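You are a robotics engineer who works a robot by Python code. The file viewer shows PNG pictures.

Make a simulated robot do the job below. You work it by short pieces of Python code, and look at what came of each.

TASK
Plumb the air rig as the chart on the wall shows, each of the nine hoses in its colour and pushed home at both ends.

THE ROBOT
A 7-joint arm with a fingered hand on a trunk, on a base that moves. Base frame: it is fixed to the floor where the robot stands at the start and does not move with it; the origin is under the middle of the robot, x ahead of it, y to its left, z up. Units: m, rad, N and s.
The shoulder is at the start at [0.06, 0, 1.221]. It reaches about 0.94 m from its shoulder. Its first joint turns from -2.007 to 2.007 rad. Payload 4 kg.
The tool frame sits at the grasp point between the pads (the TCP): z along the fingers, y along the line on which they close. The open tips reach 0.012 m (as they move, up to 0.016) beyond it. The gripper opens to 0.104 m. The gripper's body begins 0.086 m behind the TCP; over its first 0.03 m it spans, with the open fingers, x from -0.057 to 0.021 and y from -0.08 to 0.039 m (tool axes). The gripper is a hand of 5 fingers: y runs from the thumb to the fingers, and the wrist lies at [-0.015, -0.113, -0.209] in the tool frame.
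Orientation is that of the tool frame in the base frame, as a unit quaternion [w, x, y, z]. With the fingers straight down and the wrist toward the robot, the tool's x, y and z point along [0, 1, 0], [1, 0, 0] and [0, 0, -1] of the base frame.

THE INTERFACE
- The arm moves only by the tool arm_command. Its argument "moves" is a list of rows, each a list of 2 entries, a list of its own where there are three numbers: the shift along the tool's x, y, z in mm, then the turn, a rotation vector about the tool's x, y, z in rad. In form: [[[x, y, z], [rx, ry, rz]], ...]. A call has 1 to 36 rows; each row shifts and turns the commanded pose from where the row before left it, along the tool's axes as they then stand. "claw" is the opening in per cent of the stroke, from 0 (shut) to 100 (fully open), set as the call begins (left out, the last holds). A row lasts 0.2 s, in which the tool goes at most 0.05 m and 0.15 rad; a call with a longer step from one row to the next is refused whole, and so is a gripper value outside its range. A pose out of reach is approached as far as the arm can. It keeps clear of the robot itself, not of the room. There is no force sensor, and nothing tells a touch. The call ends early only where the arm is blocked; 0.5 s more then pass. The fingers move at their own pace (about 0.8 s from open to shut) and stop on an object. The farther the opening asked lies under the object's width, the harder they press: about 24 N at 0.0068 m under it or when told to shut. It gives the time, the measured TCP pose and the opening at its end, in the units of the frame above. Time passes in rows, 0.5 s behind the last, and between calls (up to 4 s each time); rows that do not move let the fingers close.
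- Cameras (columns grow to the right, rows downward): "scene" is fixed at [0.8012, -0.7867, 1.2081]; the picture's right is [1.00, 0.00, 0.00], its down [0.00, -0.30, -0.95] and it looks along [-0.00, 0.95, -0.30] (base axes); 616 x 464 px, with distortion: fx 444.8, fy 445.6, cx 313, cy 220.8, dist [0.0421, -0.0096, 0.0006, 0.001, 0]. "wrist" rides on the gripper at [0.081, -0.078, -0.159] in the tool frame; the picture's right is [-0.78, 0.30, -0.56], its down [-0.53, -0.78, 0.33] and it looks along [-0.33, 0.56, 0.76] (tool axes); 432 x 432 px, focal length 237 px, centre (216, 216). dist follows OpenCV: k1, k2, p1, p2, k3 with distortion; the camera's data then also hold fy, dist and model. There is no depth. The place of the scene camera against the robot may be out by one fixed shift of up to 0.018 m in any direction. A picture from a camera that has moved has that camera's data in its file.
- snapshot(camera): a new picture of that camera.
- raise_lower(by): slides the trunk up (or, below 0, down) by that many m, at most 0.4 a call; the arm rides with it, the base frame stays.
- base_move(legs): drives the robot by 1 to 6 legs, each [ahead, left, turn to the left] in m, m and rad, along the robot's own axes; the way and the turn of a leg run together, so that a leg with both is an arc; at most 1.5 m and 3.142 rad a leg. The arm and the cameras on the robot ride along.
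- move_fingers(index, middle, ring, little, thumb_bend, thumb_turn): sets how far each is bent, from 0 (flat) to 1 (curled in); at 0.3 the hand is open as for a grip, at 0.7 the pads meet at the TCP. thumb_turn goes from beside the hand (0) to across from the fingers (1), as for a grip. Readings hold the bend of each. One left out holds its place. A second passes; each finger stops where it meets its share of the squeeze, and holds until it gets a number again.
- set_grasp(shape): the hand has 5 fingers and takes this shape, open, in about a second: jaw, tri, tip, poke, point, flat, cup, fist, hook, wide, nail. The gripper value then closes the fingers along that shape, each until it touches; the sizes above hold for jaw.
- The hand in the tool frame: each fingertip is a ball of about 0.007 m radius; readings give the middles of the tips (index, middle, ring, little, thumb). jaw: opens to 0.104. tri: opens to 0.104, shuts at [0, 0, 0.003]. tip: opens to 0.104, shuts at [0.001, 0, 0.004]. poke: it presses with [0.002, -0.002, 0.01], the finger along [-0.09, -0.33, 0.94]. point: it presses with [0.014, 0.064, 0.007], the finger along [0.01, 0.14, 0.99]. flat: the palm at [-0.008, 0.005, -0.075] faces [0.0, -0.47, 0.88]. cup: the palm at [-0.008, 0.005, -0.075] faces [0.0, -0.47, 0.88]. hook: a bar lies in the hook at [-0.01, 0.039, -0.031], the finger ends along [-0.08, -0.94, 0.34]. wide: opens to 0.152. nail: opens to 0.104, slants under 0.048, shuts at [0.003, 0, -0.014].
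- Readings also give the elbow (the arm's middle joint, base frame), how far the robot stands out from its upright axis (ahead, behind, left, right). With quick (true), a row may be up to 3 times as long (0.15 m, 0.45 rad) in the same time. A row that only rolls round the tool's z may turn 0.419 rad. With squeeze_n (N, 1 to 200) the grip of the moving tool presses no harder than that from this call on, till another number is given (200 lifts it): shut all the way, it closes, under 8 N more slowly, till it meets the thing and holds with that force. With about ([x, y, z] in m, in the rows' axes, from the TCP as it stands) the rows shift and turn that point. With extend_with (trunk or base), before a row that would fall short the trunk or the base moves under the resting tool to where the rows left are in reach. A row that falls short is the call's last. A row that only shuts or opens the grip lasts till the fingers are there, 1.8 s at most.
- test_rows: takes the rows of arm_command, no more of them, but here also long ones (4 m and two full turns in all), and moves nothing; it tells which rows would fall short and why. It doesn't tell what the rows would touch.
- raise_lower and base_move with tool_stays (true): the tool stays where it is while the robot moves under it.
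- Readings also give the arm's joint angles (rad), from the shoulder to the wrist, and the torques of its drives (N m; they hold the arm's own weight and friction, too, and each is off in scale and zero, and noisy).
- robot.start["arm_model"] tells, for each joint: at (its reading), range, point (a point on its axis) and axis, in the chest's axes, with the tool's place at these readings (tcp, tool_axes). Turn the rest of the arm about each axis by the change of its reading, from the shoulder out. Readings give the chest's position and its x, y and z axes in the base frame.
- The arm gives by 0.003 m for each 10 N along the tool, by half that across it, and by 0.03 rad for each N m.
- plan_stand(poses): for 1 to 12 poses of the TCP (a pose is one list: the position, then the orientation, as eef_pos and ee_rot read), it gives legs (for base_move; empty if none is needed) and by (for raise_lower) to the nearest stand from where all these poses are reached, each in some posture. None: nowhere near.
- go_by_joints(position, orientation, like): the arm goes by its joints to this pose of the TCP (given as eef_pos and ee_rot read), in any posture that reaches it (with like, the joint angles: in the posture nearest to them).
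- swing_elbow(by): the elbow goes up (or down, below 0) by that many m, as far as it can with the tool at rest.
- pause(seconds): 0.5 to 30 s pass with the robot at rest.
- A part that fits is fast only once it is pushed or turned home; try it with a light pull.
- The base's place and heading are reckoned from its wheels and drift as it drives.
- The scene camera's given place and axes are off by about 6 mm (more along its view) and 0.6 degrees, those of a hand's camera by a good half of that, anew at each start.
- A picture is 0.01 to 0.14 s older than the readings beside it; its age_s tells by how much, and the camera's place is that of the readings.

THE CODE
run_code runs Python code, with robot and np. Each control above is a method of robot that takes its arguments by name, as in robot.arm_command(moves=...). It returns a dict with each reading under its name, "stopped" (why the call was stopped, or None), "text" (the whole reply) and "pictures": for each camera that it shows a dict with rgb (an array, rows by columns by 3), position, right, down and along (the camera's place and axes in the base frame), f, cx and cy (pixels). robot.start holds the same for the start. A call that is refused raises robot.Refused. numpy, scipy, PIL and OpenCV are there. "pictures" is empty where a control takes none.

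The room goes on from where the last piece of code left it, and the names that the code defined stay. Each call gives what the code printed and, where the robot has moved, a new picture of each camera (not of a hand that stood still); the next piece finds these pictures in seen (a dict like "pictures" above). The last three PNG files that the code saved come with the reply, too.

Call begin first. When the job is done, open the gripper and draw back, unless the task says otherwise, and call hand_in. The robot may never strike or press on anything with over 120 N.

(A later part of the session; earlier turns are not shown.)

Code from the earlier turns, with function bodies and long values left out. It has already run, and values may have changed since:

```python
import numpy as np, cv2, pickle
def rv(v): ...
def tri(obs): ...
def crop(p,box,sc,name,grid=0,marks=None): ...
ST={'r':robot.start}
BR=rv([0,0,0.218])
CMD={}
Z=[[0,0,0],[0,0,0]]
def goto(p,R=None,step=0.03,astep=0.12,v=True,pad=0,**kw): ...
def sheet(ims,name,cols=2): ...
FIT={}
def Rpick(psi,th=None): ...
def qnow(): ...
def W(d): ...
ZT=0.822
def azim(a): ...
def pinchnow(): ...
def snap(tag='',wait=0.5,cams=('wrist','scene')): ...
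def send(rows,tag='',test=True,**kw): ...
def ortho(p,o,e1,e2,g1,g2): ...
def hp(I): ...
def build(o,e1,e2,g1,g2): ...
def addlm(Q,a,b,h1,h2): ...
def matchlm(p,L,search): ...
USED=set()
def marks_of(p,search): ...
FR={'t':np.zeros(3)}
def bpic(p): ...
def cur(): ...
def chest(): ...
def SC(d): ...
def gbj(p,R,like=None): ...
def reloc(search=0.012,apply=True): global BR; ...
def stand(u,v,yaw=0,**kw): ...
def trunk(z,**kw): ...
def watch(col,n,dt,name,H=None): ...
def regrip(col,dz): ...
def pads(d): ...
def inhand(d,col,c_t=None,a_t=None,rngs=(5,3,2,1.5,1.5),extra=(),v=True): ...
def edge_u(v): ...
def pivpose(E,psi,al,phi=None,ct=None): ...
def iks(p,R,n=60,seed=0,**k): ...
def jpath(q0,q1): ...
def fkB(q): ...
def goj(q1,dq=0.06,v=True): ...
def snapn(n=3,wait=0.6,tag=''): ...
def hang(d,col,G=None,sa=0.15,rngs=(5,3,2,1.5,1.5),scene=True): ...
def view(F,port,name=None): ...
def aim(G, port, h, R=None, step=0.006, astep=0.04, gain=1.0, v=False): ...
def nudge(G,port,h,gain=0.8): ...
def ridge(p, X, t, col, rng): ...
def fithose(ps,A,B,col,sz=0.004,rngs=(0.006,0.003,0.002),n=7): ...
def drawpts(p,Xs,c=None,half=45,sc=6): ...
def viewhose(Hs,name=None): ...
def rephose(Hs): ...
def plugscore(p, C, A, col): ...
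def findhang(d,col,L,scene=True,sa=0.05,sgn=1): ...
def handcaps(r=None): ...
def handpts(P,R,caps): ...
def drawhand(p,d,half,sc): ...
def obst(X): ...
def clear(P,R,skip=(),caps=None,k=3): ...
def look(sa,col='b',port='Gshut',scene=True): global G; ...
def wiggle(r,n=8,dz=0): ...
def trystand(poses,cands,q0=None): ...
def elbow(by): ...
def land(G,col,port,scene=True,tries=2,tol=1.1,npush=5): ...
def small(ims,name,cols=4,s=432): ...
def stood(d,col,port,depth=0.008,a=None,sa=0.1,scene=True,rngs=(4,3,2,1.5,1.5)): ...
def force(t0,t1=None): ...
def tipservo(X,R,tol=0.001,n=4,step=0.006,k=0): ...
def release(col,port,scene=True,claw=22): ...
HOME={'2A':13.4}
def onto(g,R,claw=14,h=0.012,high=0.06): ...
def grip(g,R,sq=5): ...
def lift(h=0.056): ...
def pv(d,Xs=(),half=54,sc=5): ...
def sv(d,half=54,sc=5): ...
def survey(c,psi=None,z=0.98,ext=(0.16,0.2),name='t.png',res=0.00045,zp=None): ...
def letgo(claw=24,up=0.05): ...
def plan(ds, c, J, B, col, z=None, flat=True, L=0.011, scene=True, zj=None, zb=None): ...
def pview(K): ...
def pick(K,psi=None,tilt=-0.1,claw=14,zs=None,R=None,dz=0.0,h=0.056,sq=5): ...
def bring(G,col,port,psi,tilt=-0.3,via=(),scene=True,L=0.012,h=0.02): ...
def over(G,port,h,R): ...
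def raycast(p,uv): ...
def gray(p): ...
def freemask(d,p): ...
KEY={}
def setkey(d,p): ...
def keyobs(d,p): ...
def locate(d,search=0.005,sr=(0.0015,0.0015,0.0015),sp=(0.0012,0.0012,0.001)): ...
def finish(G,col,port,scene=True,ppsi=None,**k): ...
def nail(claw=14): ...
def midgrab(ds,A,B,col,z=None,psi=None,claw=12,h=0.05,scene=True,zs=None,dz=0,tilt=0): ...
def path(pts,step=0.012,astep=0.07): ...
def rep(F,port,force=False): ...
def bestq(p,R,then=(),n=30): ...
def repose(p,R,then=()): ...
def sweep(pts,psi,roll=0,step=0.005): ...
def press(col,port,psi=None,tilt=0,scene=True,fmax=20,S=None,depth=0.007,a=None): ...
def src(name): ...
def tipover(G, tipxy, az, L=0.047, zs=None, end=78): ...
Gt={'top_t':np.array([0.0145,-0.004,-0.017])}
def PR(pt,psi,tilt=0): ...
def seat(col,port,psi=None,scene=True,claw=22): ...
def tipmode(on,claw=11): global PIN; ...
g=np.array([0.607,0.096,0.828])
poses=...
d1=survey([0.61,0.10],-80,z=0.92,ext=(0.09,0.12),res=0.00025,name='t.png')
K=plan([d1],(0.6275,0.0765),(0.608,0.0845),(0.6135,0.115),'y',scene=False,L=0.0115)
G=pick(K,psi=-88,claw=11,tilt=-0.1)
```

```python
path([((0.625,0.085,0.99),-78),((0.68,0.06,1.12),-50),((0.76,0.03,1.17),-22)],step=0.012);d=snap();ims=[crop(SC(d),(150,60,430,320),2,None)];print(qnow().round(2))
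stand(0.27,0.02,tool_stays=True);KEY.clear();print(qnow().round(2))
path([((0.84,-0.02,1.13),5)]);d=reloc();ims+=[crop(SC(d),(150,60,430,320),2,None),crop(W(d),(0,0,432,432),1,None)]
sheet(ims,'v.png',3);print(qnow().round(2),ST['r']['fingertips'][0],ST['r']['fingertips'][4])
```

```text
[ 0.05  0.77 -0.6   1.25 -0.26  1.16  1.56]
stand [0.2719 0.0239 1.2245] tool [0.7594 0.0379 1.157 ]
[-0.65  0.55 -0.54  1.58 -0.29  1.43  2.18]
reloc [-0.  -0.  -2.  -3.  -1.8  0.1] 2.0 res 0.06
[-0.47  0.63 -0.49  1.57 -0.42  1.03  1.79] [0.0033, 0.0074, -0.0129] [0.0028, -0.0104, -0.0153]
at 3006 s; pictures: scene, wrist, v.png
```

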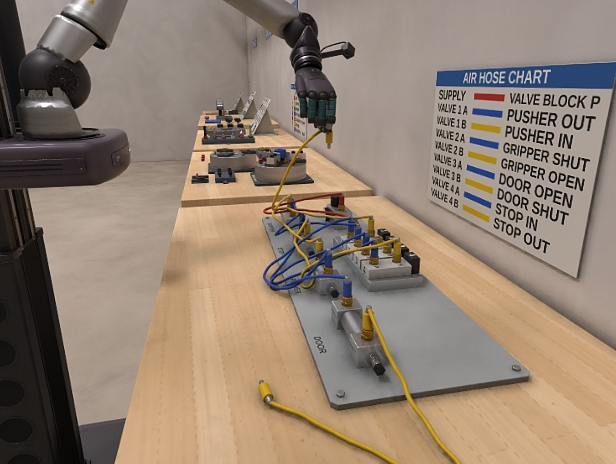

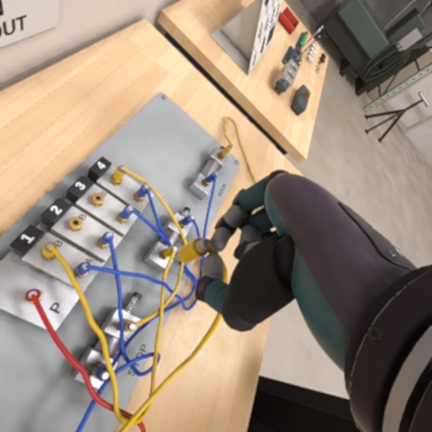

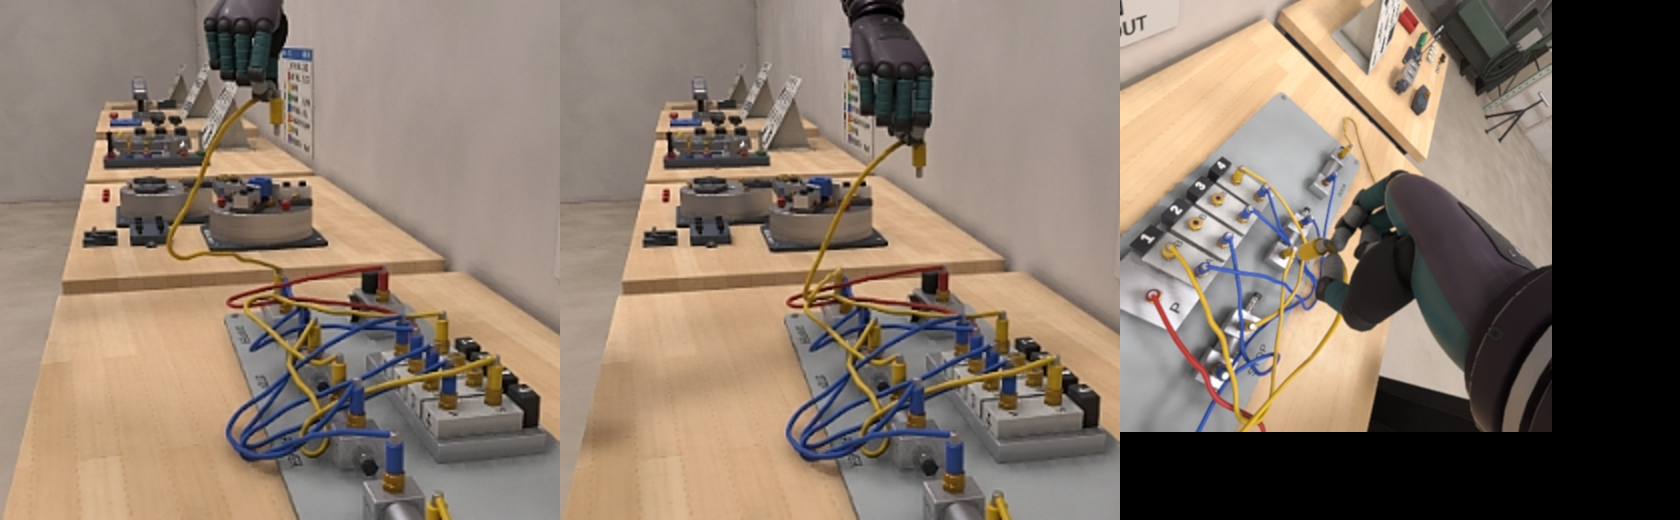

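```python
def reloc2(nmin=2):
    global BR
    d=snap('reloc');x,n,p=locate(d,0.012,sr=(0.0012,0.0012,0.004),sp=(0.02,0.02,0.001))
    print('reloc',(x*1000).round(1),n,'res',d['res'].round(2) if n else None)
    if n>=nmin:
        tc=d['tool'][0];Q=rv([0,0,x[2]]);t=np.array([x[3],x[4],0]);f=lambda P:tc+Q@(P-tc)+t
        FR['t']=f(FR['t']);BR=BR@Q.T;CMD['p']=f(CMD['p']);CMD['R']=Q@CMD['R']
    return d
path([((0.89,-0.05,1.05),20)]);d=reloc2()
d=snap(wait=1);G=findhang(d,'y',0.012,scene=True);print(G['score'],G['top_t']*1000,G['a'],G['n'])
G=bring(G,'y','2B',22,tilt=-0.3,L=0.012)
small(view(G,'2B')+[sv(G['d'],half=90,sc=3)],'v.png',3,540)
```

```text
reloc [ 0.   0.   0.1 -4.2 -2.4  0. ] 4.0 res [0.07 0.08 0.03 0.03]
1.2475144273517491 [ 14.5158  -1.6954 -19.21  ] [ 0.0229 -0.0268 -0.9994] [26, 23]
clear [(16.1, 'plug1B'), (17.4, 'plug2A'), (20.8, 'plug1A')]
  e [-0.3 -1.9 19.4] lean [-0. -2.] [36, 28] lm2.0 c0.4
q [-0.21  1.22 -0.35  1.   -0.42  1.04  1.41] score 1.29
at 3019 s; pictures: scene, wrist, v.png
```

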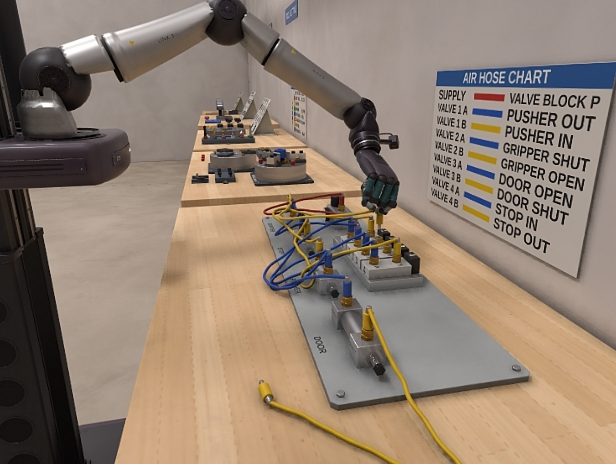

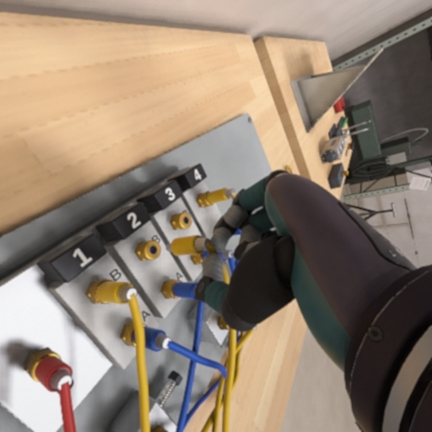

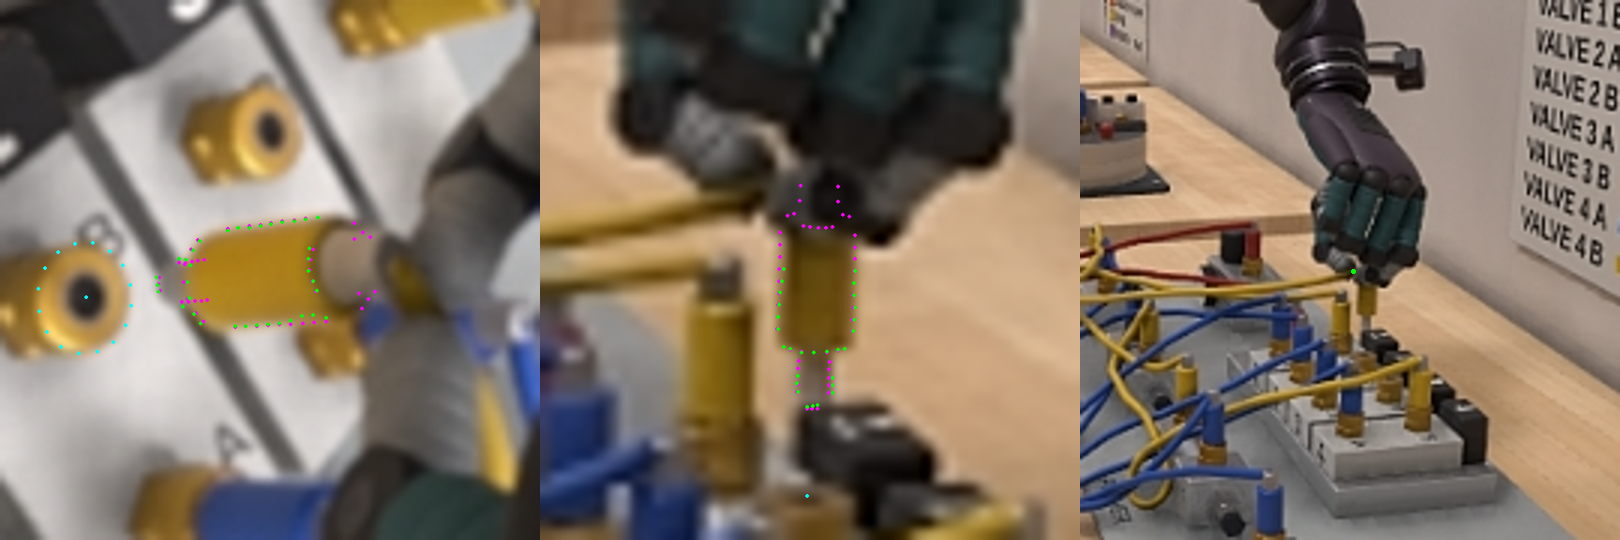

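```python
G=land(G,'y','2B',scene=True,sf=0.04);print('landed',G['ok']);small(G['ims'][-4:],'v.png',4,400)
```

```text
e [1.1 1.  7.6] lean [1. 1.] [34, 30] lm2.6 c0.4
  e [ 0.8 -0.2  3.8] lean [1. 2.] [31, 29] lm1.6 c0.4
  e [ 0.9  0.5 -2.4] lean [3. 4.] [28, 25] lm1.6 c0.5
  e [ 0.3 -0.  -3.9] lean [2. 0.] [27, 21] lm1.5 c0.6
  e [ 0.5 -0.  -4.4] lean [1. 0.] [25, 15] lm1.5 c0.6
  e [ 0.3  0.1 -6. ] lean [-1.  1.] [26, 15] lm1.5 c0.6
  e [ 0.1 -0.1 -6. ] lean [-2. -0.] [25, 13] lm1.5 c0.5
  e [ 0.3 -0.2 -6.6] lean [ 0. -0.] [29, 11] lm1.5 c0.6
landed True
at 3032 s; pictures: scene, wrist, v.png
```

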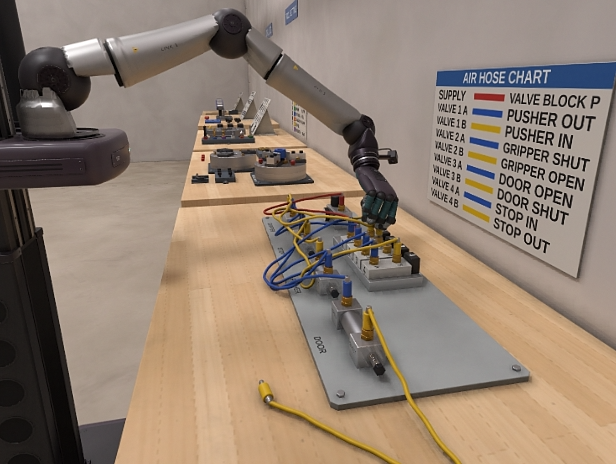

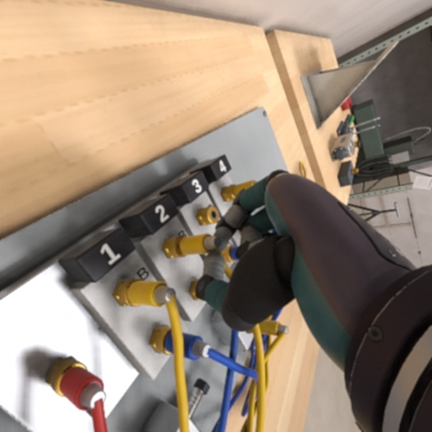

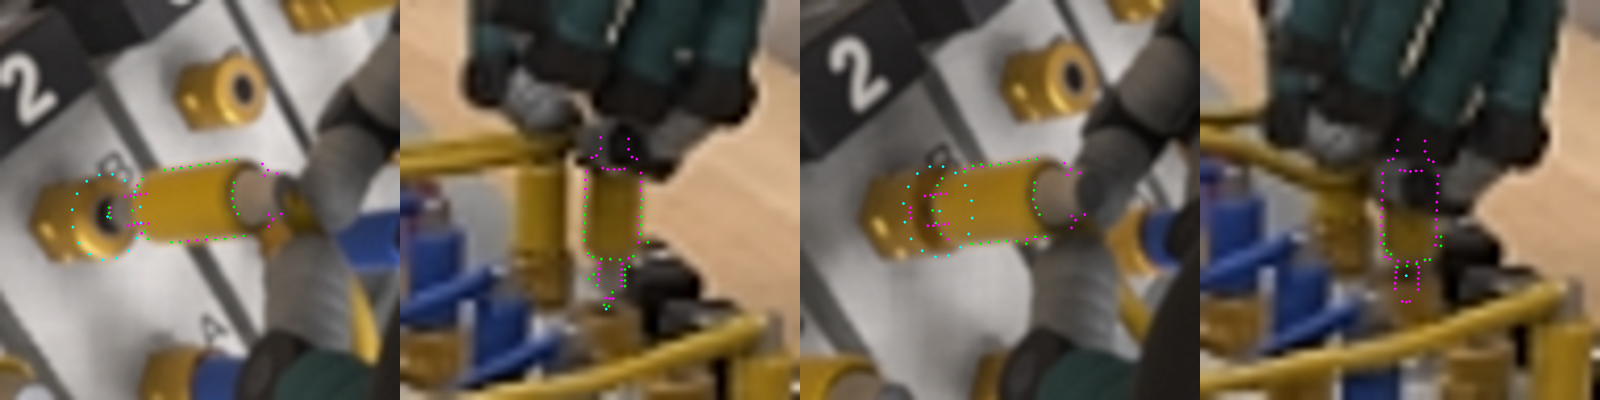

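```python
USED.add('2B');goto(CMD['p']+[0,0,0.002],step=0.002,v=False);send([Z]*5,claw=22);d=snapn(2);ims=[pv(d,half=80,sc=4),sv(d,half=40,sc=8)]
goto(CMD['p']+[0,0,0.012],step=0.003,v=False);d=snapn(2);ims+=[pv(d,half=80,sc=4),sv(d,half=40,sc=8)]
small(ims,'v.png',4,480)
```

```text
at 3037 s; pictures: scene, wrist, v.png
```

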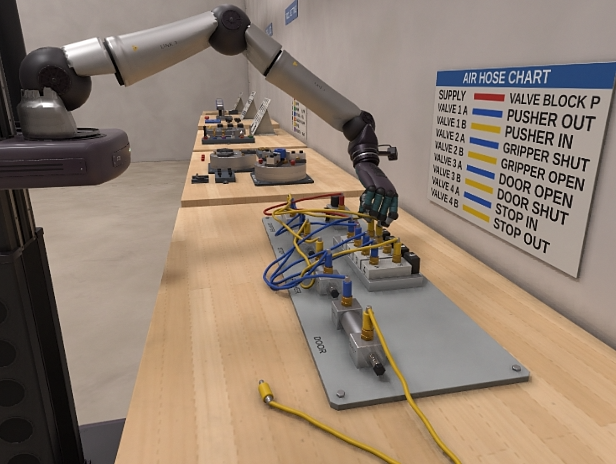

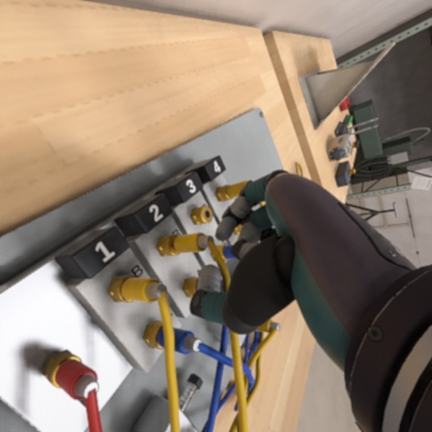

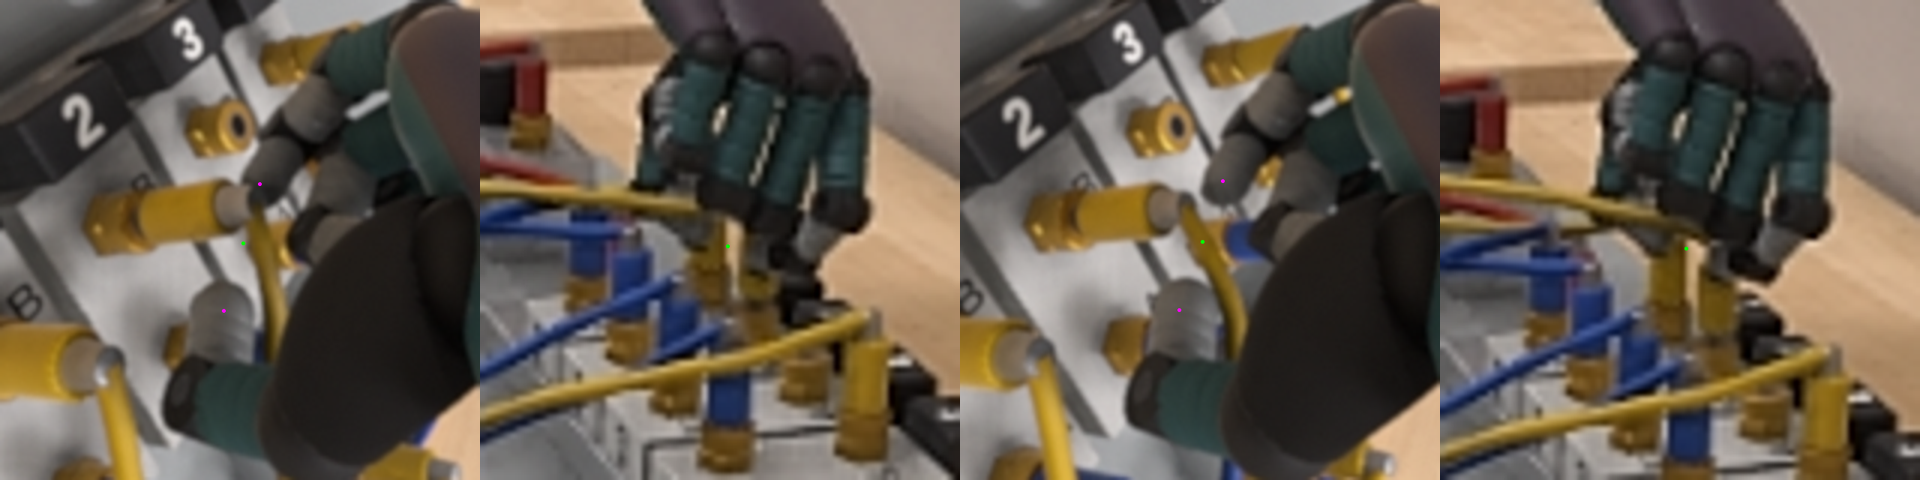

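```python
goto(CMD['p']+[0,0,0.006],step=0.003,v=False);send([Z]*5,claw=38);d=snapn(2);ims=[pv(d,half=80,sc=4),sv(d,half=40,sc=8)]
goto(CMD['p']+[0,0,0.012],step=0.003,v=False);d=snapn(2);ims+=[pv(d,half=80,sc=4),sv(d,half=40,sc=8)]
small(ims,'v.png',4,480)
```

```text
at 3042 s; pictures: scene, wrist, v.png
```

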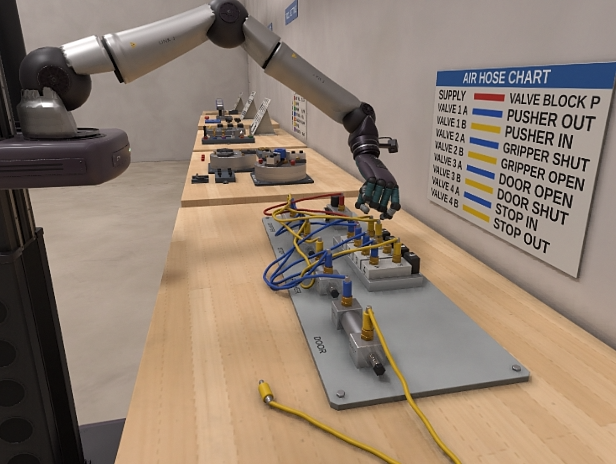

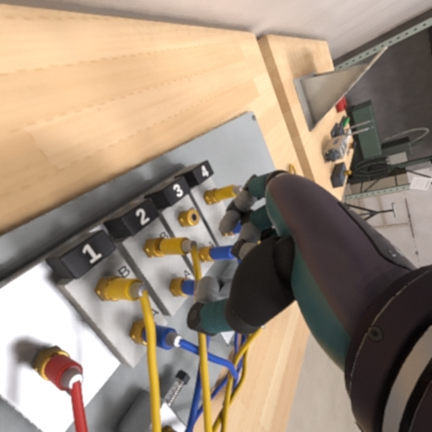

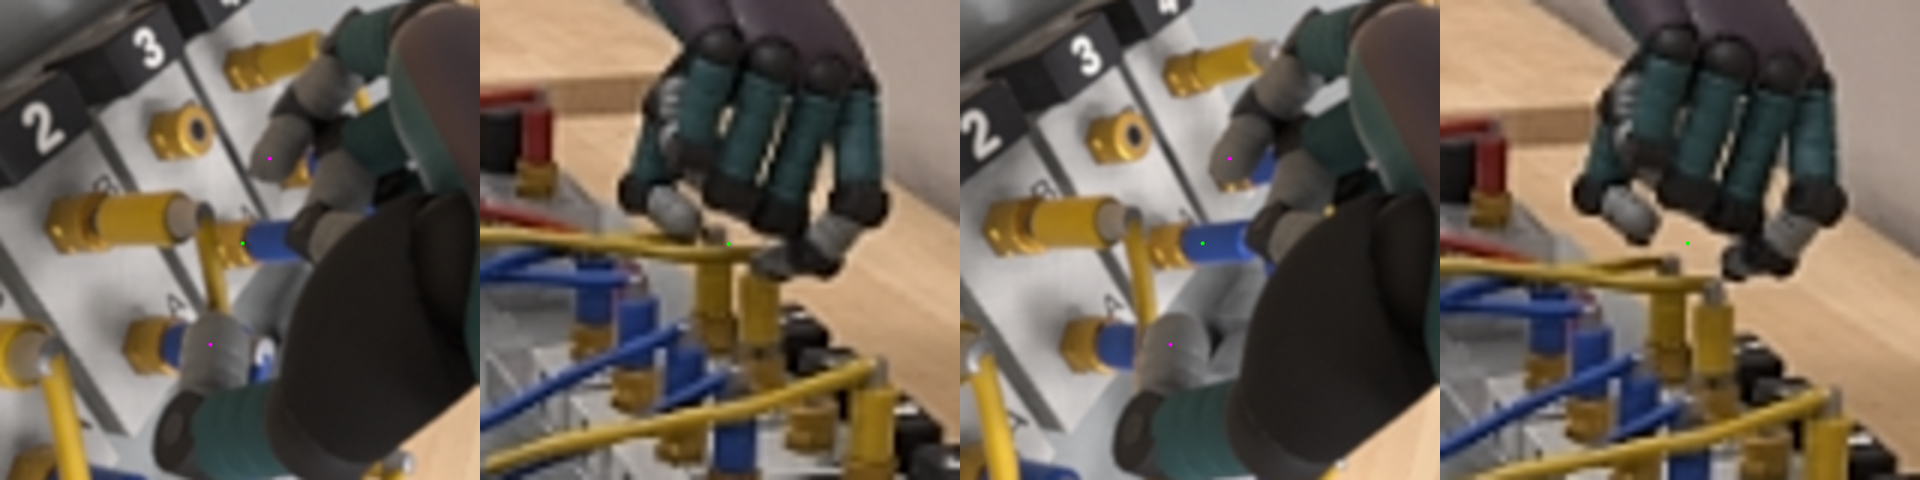

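```python
goto(CMD['p']+[0,0,0.015],step=0.006,v=False);d=snapn(2);S=stood(d,'y','2B',scene=True);rep(S,'2B')
S=press('y','2B',psi=60,scene=True,depth=S['depth']/1000,a=S['a']);print(S['ok'],S['depth']);small(S['ims'],'v.png',4,400)
```

```text
e [ 0.2 -0.3 -6.7] lean [ 2. -2.] [29, 34] lm1.6 c0.7
  e [-0.1 -0.2 -6.4] lean [ 2. -2.] [27, 32] lm11.0 c0.8
tip err [ 0.3 -0.5 -0.1]
  press (-3,-0,47.6)1N (-1,1,45.9)0N (-0,2,46.1)6N (-0,4,44.2)13N (-2,3,41.9)18N (-4,3,44.0)21N (-2,3,43.6)25N (-2,2,40.8)29N
  e [ 0.  -0.2 -6.8] lean [ 4. -4.] [26, 29] lm12.0 c1.0
False 6.750198012956843
at 3065 s; pictures: scene, wrist, v.png
```

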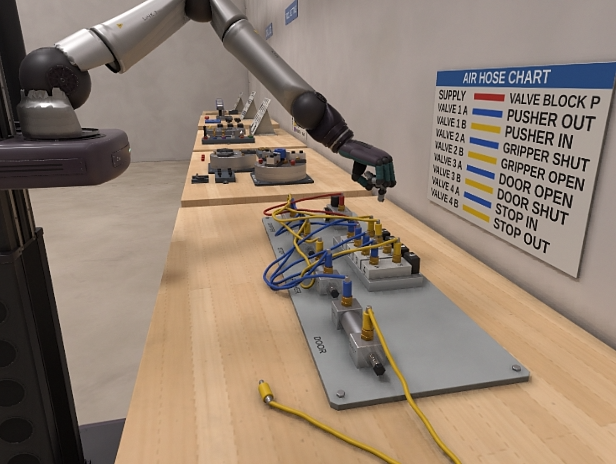

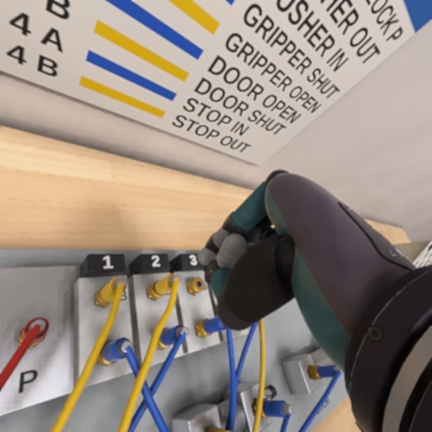

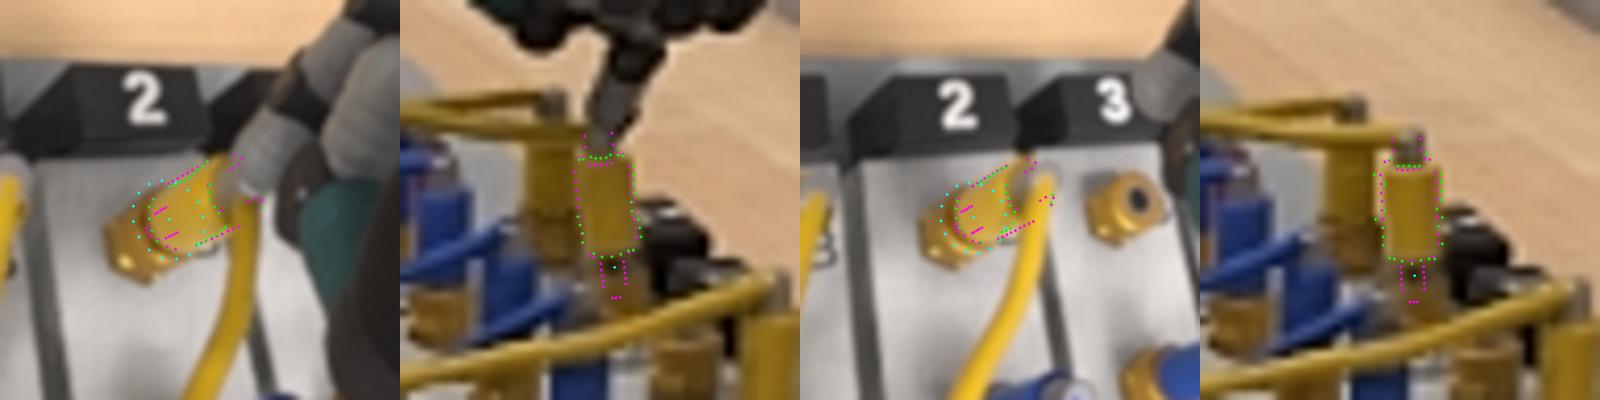

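```python
def press2(col,port,S,psi=None,scene=True,fmax=21):
    psi=azim(CMD['R'][:,0]) if psi is None else psi;R=Rpick(psi,0)@rv([-0.2,0,0]);O=FIT[port]
    t=np.array(ST['r']['fingertips'][0]);l0=(S['c']-0.024*S['a']-O)*[1,1,0];X=O+1.1*l0+[0,0,0.051]
    goto(X+[0,0,0.004]-R@t,R,step=0.008,v=False);d=snap(wait=0.5);x,n,_=locate(d);P,RR=d['tool']
    off=0.5*((P+x[3:]+RR@t)-(cur()[0]+cur()[1]@t));tipservo(X-off,R);T0=np.array(ST['r']['joint torques']);log=[];ims=[]
    def state():
        P,RR=cur();tp=P+RR@np.array(ST['r']['fingertips'][0])+off;return tp,force(T0)
    for k in range(4):
        tp,f=state()
        if f[2]>3.5: break
        goto(CMD['p']+(X-tp)*[0.6,0.6,0]+[0,0,-0.0025],step=0.002,v=False,lim=30)
    for k in range(12):
        d=snapn(2,wait=0.3);S=stood(d,col,port,scene=scene,depth=S['depth']/1000,a=S['a'],sa=0.2);tp,f=state();ln=(S['c']-0.024*S['a']-O)*[1,1,0]
        print('  tip',((tp-O)*1000).round(1),'F',f.round(0),'top',(ln[:2]*1000).round(1),'depth %.1f'%S['depth'])
        hz=(tp-O)[2]*1000
        if f[2]>27 or hz<35 or np.linalg.norm((tp-O)[:2])>0.007: break
        if f[2]>fmax and hz<40.5: break
        s_=-0.8*ln if S['depth']<10 else (O-tp)*[0.5,0.5,0];s_[2]=-0.003 if np.linalg.norm(ln)<0.0014 or S['depth']>10 else (0 if f[2]>3 else -0.0015)
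        goto(CMD['p']+s_,step=0.002,v=False,lim=30)
    ims+=view(S,port);goto(O+[0,0,0.055]-R@t,step=0.003,v=False,lim=30);goto(CMD['p']+[0,0,0.03],step=0.01,v=False)
    d=snapn(2);S=stood(d,col,port,depth=S['depth']/1000,scene=scene);rep(S,port);S['ims']=ims+view(S,port);S['hz']=hz;S['f']=f[2];return S
S=press2('y','2B',S,psi=60);small(S['ims'],'v.png',4,400)
```

```text
tip err [-0.   0.7 -0.5]
Traceback (most recent call last):
  File "code293", line 22, in <module>
    S=press2('y','2B',S,psi=60);small(S['ims'],'v.png',4,400)
  File "code293", line 13, in press2
    d=snapn(2,wait=0.3);S=stood(d,col,port,scene=scene,depth=S['depth']/1000,a=S['a'],sa=0.2);tp,f=state();ln=(S['c']-0.024*S['a']-O)*[1,1,0]
Refused: 0.3 is not a number from 0.5 to 30
at 3072 s; pictures: scene, wrist
```

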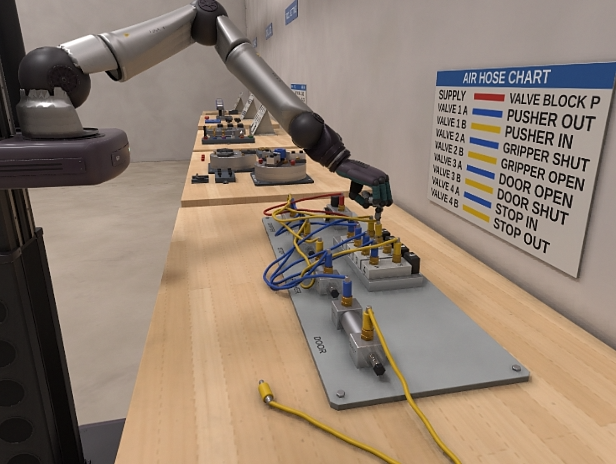

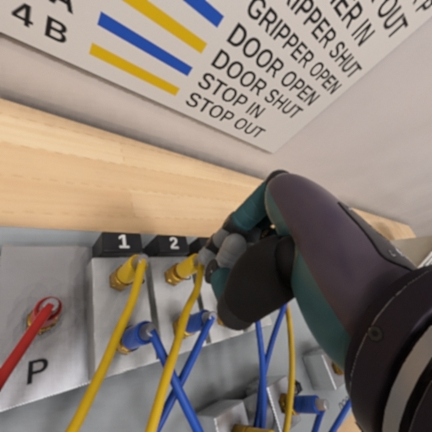

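```python
_snapn=snapn
def snapn(n=3,wait=0.6,tag=''): return _snapn(n,max(wait,0.5) if wait else 0,tag)
goto(CMD['p']+[0,0,0.03],step=0.004,v=False);d=snapn(2);S=stood(d,'y','2B',scene=True,depth=0.007,sa=0.2);rep(S,'2B')
S=press2('y','2B',S,psi=60);small(S['ims'],'v.png',4,400)
```

```text
e [-0.6  0.2 -7.9] lean [2. 2.] [28, 33] lm10.0 c0.9
tip err [ 0.3 -0.4  0.3]
  tip [-1.2 -1.8 43.8] F [-1.  1.  7.] top [-0.5 -0.8] depth 8.2
  tip [ 0.  -2.7 43. ] F [ 2. -1. 10.] top [ 0.7 -0.9] depth 8.1
  tip [-0.6 -1.2 39.6] F [ 1. -1. 10.] top [-0.3 -0.6] depth 12.7
  tip [-2.3  0.8 39.1] F [ 4. -4. 11.] top [-0.4  1. ] depth 12.3
  tip [-1.7  0.2 38.3] F [ 1. -2. 19.] top [ 0.6 -0.5] depth 12.9
  tip [ 1.  -0.9 38.7] F [ 1. -1. 23.] top [ 0.2 -0.3] depth 12.8
  e [ -0.7   0.1 -12.6] lean [-2. -0.] [25, 31] lm12.0 c0.9
at 3091 s; pictures: scene, wrist, v.png
```

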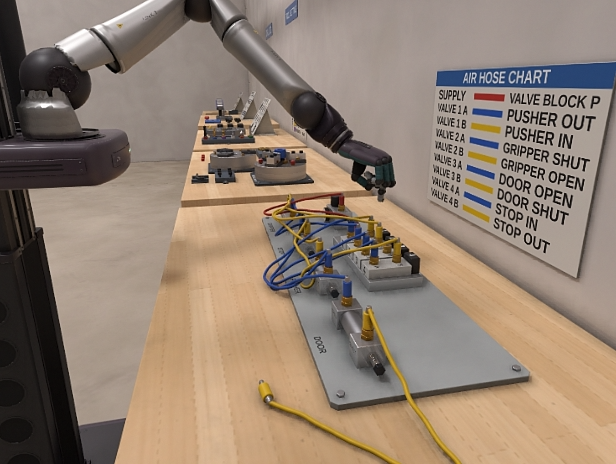

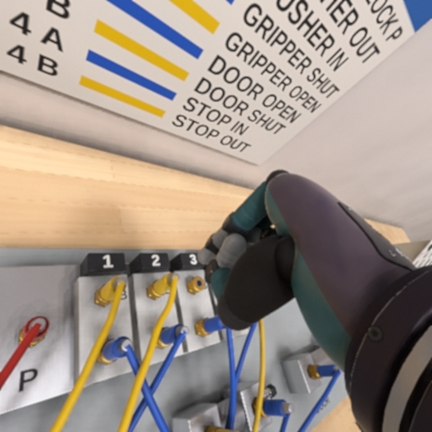

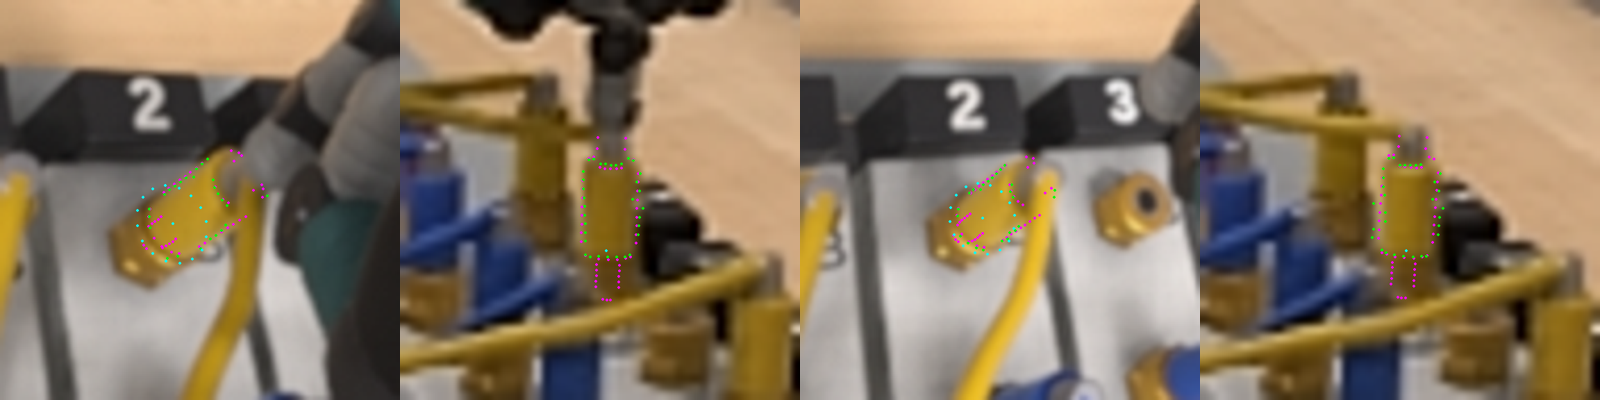

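```python
HOME['2B']=(12.6,38.7,23)
goto(CMD['p']+[0,0,0.06],step=0.015,v=False);goto([0.80,-0.05,1.12],Rpick(80,0),v=False);tipmode(False)
stand(0.23,-0.30);KEY.clear();goto([0.78,-0.26,1.04],Rpick(85,0),v=False);d=reloc()
g=np.array([0.668,-0.477,0.828]);Rl=Rpick(115,-0.3)
poses=[PR(g+[0,0,0.1],130,0),PR(g,130,-0.1),PR((0.76,-0.40,1.05),125),PR((0.93,-0.2,1.05),118),(over(Gt,'3B',-0.017,Rl),Rl)]
trystand(poses,[(0.23,-0.30,1.22)])
```

```text
stand [ 0.2301 -0.2998  1.2238] tool [ 0.7613 -0.3709  1.1481]
reloc [ 0.  -0.8 -6.4  1.8  3.7  1. ] 8.0 res 0.05
(0.23, -0.3, 1.22) [0.3, 0.9, -0.5, 1.9, -1.6, -1.0, 0.6] e0 m0.56 | [0.4, 1.2, -0.4, 1.8, -1.3, -0.9, 0.2] e0 m0.77 | [-0.0, 0.7, -0.6, 1.8, -1.8, -0.9, 1.1] e0 m0.76 | [-0.5, 1.0, -0.8, 1.3, -1.7, -0.8, 1.8] e0 m0.84 | [-0.8, 1.4, -1.0, 1.1, -1.6, -0.5, 2.1] e0 m0.94
at 3105 s; pictures: scene, wrist
```

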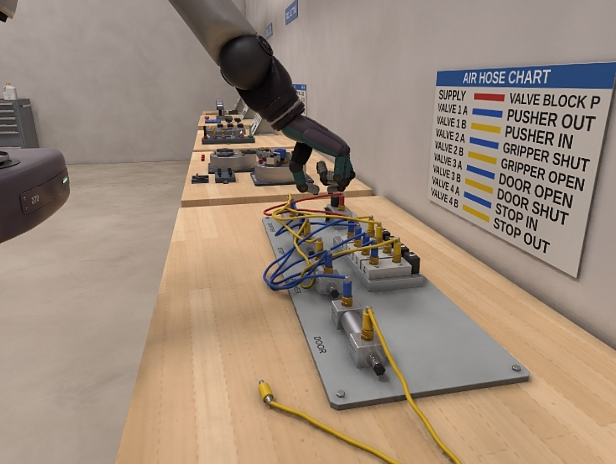

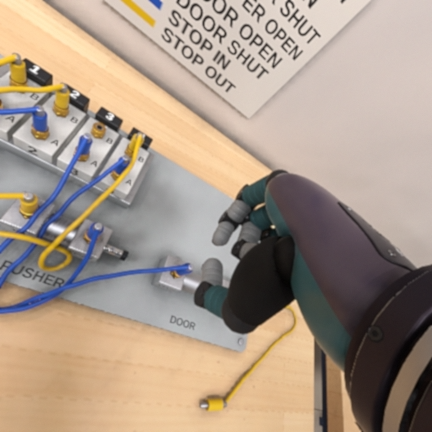

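```python
p,R=PR((0.70,-0.44,1.03),125);repose(p,R,then=poses)
d1=survey([0.668,-0.475],130,z=0.92,ext=(0.09,0.12),res=0.00025,name='t.png')
```

```text
best 1.07 [ 1.13  0.71  0.64  1.94  0.51  0.44 -1.7 ]
gbj [ 0.7021 -0.4418  1.0154] err [-1.1 -2.  -1.3] [ 0.     0.    -0.001] q [ 1.14  0.71  0.66  1.93  0.49  0.44 -1.69]
q [ 1.21  1.    0.61  1.85  0.37  0.4  -1.88]
at 3111 s; pictures: scene, wrist, t.png
```

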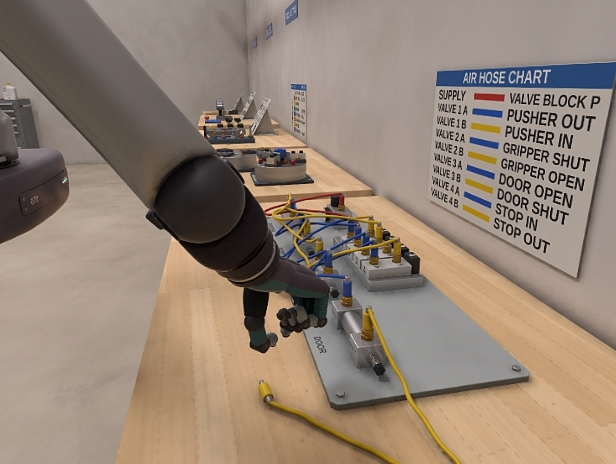

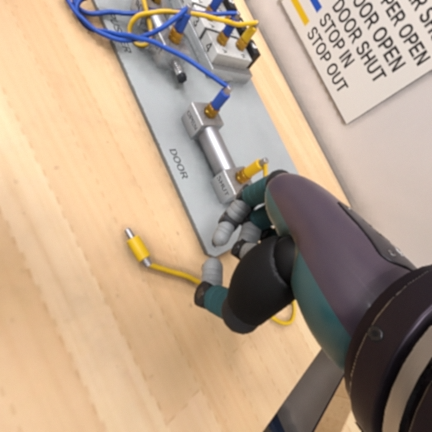

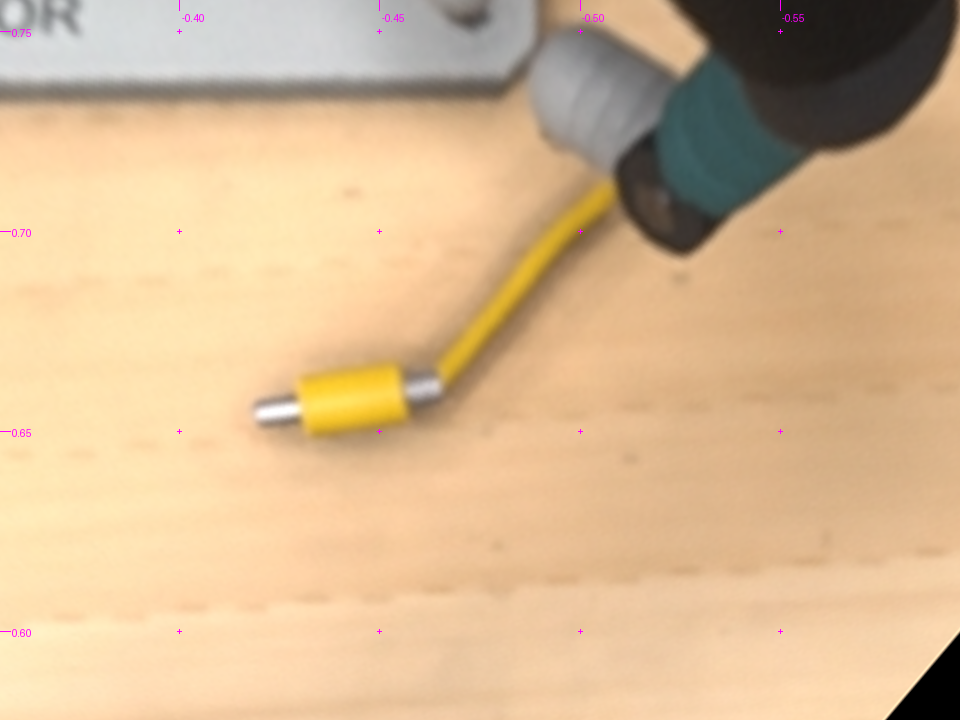

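```python
print({k:v for k,v in ST['r'].items() if 'elbow' in k})
K=plan([d1],(0.6582,-0.4435),(0.662,-0.465),(0.688,-0.486),'y',scene=True,L=0.012)
K['g'][2]=ZT+0.0056
G=pick(K,psi=136,claw=11,tilt=-0.1)
small(pview(K)+G['ims'],'v.png',5,360)
```

```text
{'elbow': [0.5344, -0.4543, 1.4108]}
plug [ 0.6583 -0.4431  0.8294] [-0.24  0.97 -0.02] [39] 0.61 | g [ 0.672  -0.473   0.8295] psi 140 [7, 7] 0.13
shift [-0.1  1.1 -0. ] [43] 1.19
pinch err [-0.8 -0.6  0.1] q [ 1.24  1.32  0.62  1.76  0.23  0.22 -2.09]
closed 0.0001 [0.0037, 0.0058, -0.0129] [0.0031, -0.0101, -0.0145]
hang 1.02 [ 17.1  -2.  -17.6] [-0.02  0.06 -1.  ] [31, 1] 0.21 tips [0.004, 0.0072, -0.0131] [0.0031, -0.0101, -0.0145]
at 3124 s; pictures: scene, wrist, v.png
```

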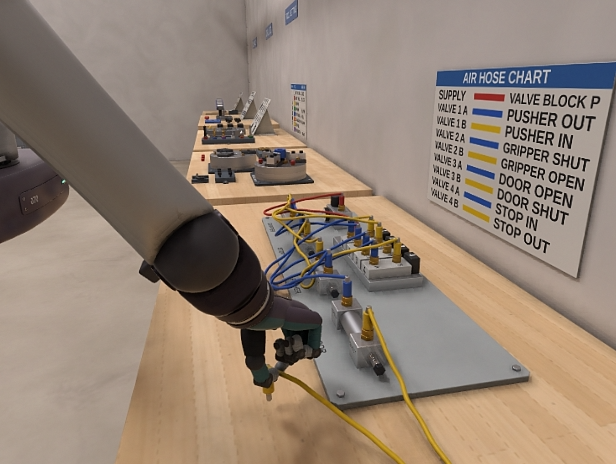

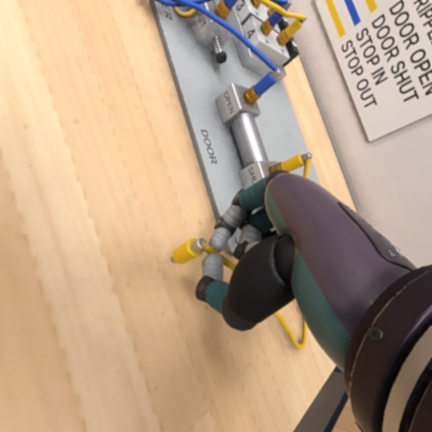

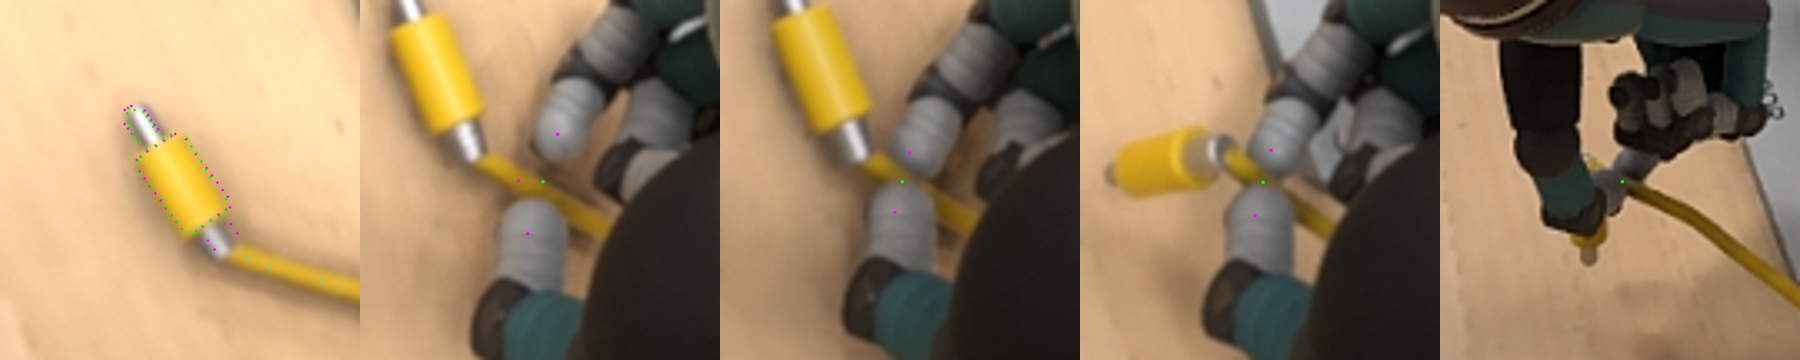

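```python
ims=[]
path([((0.685,-0.46,1.0),132),((0.73,-0.42,1.13),128),((0.79,-0.36,1.2),122)],step=0.012);d=snap();ims+=[crop(SC(d),(200,40,560,464),1,None)];print(qnow().round(2))
path([((0.87,-0.27,1.19),118),((0.93,-0.18,1.12),115)],step=0.012);d=snap();ims+=[crop(SC(d),(200,40,560,464),1,None),crop(W(d),(0,0,432,432),1,None)]
sheet(ims,'v.png',3);print(qnow().round(2),ST['r']['fingertips'][0],ST['r']['fingertips'][4])
```

```text
[ 0.8   0.42  0.6   1.67  0.37  0.71 -1.09]
[ 0.09  0.76  0.28  1.33  0.08  0.46 -0.44] [0.0032, 0.0054, -0.0134] [0.0031, -0.0101, -0.0145]
at 3145 s; pictures: scene, wrist, v.png
```

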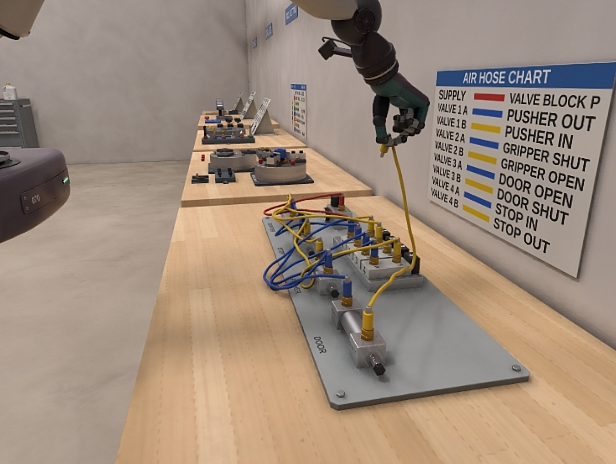

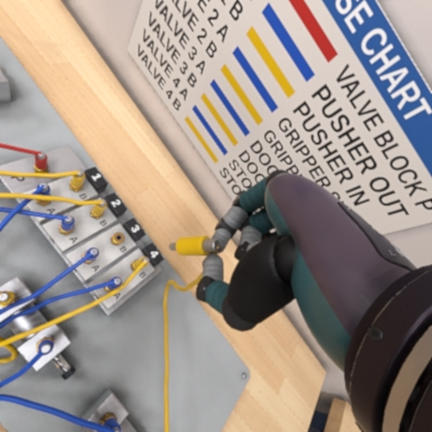

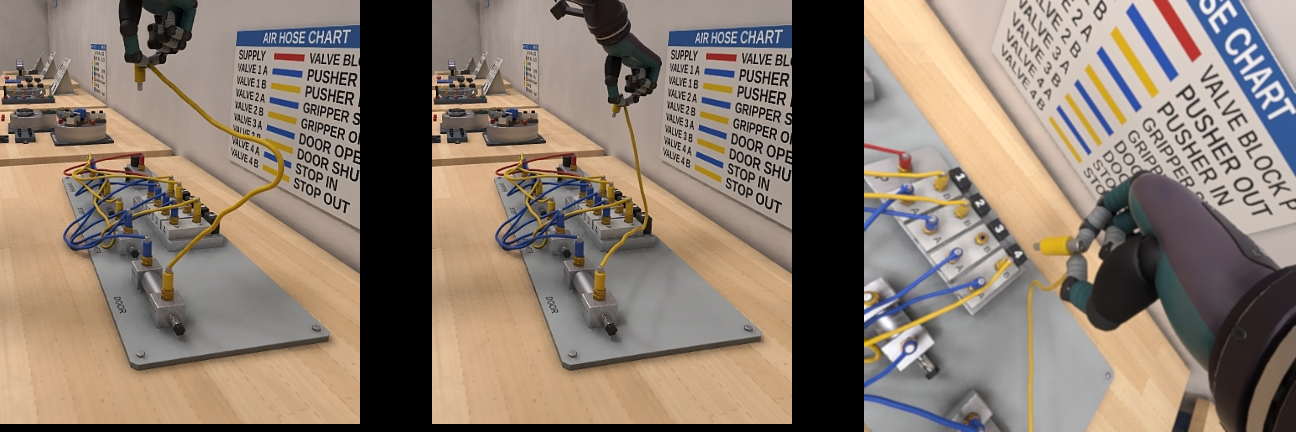

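```python
print(pinchnow())
crop(SC(d),(340,120,460,330),5,'a.png',grid=10);crop(W(d),(120,200,260,432),4,'b.png',grid=20)
print(tri([(W(d),(167,284)),(SC(d),(404,270))]),tri([(W(d),(186,289)),(SC(d),(414,263))]))
```

```text
[ 0.9288 -0.1798  1.1189]
(array([ 0.9626, -0.2142,  0.8834]), [14.1, 14.1]) (array([ 0.9723, -0.2361,  0.9071]), [15.1, 15.1])
at 3145 s; pictures: a.png, b.png
```

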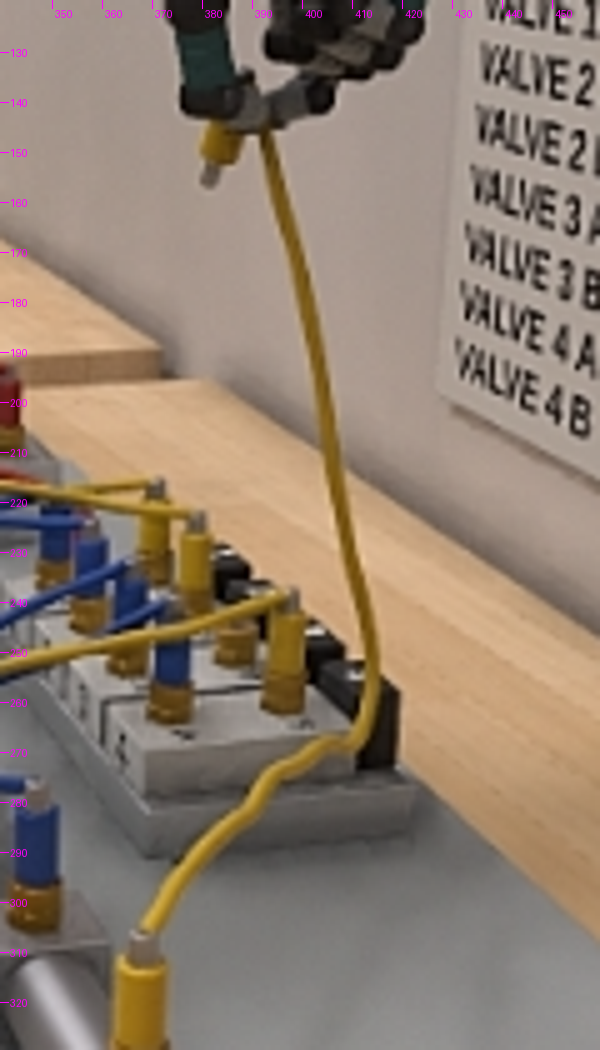

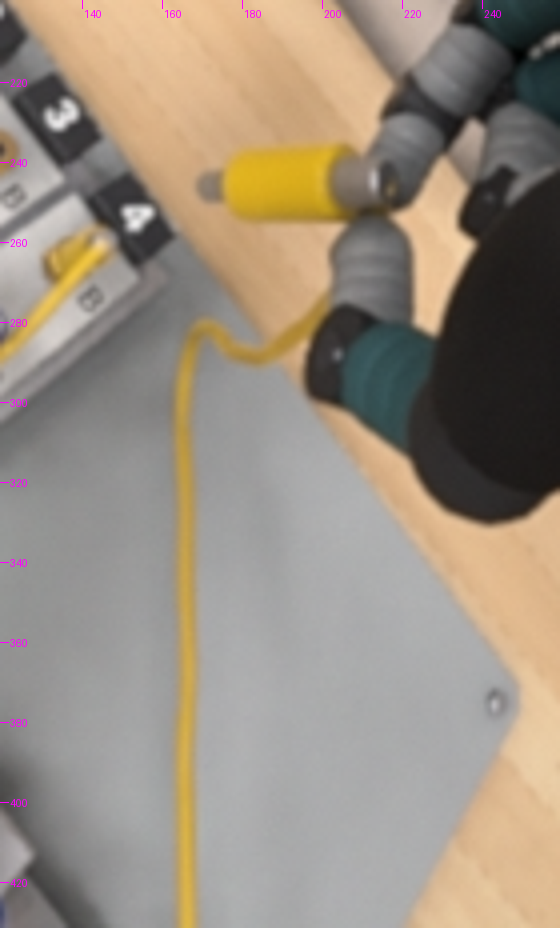

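```python
ims=[]
for pt in ((0.925,-0.175,1.06),(0.93,-0.16,1.01)):
    path([(pt,115)],step=0.008);d=snap(wait=1);ims+=[crop(SC(d),(320,130,520,370),2,None),crop(W(d),(0,0,432,432),1,None)]
sheet(ims,'v.png',4);print(ST['r']['fingertips'][0],ST['r']['fingertips'][4])
```

```text
[0.0032, 0.0054, -0.0134] [0.0031, -0.0101, -0.0145]
at 3151 s; pictures: scene, wrist, v.png
```

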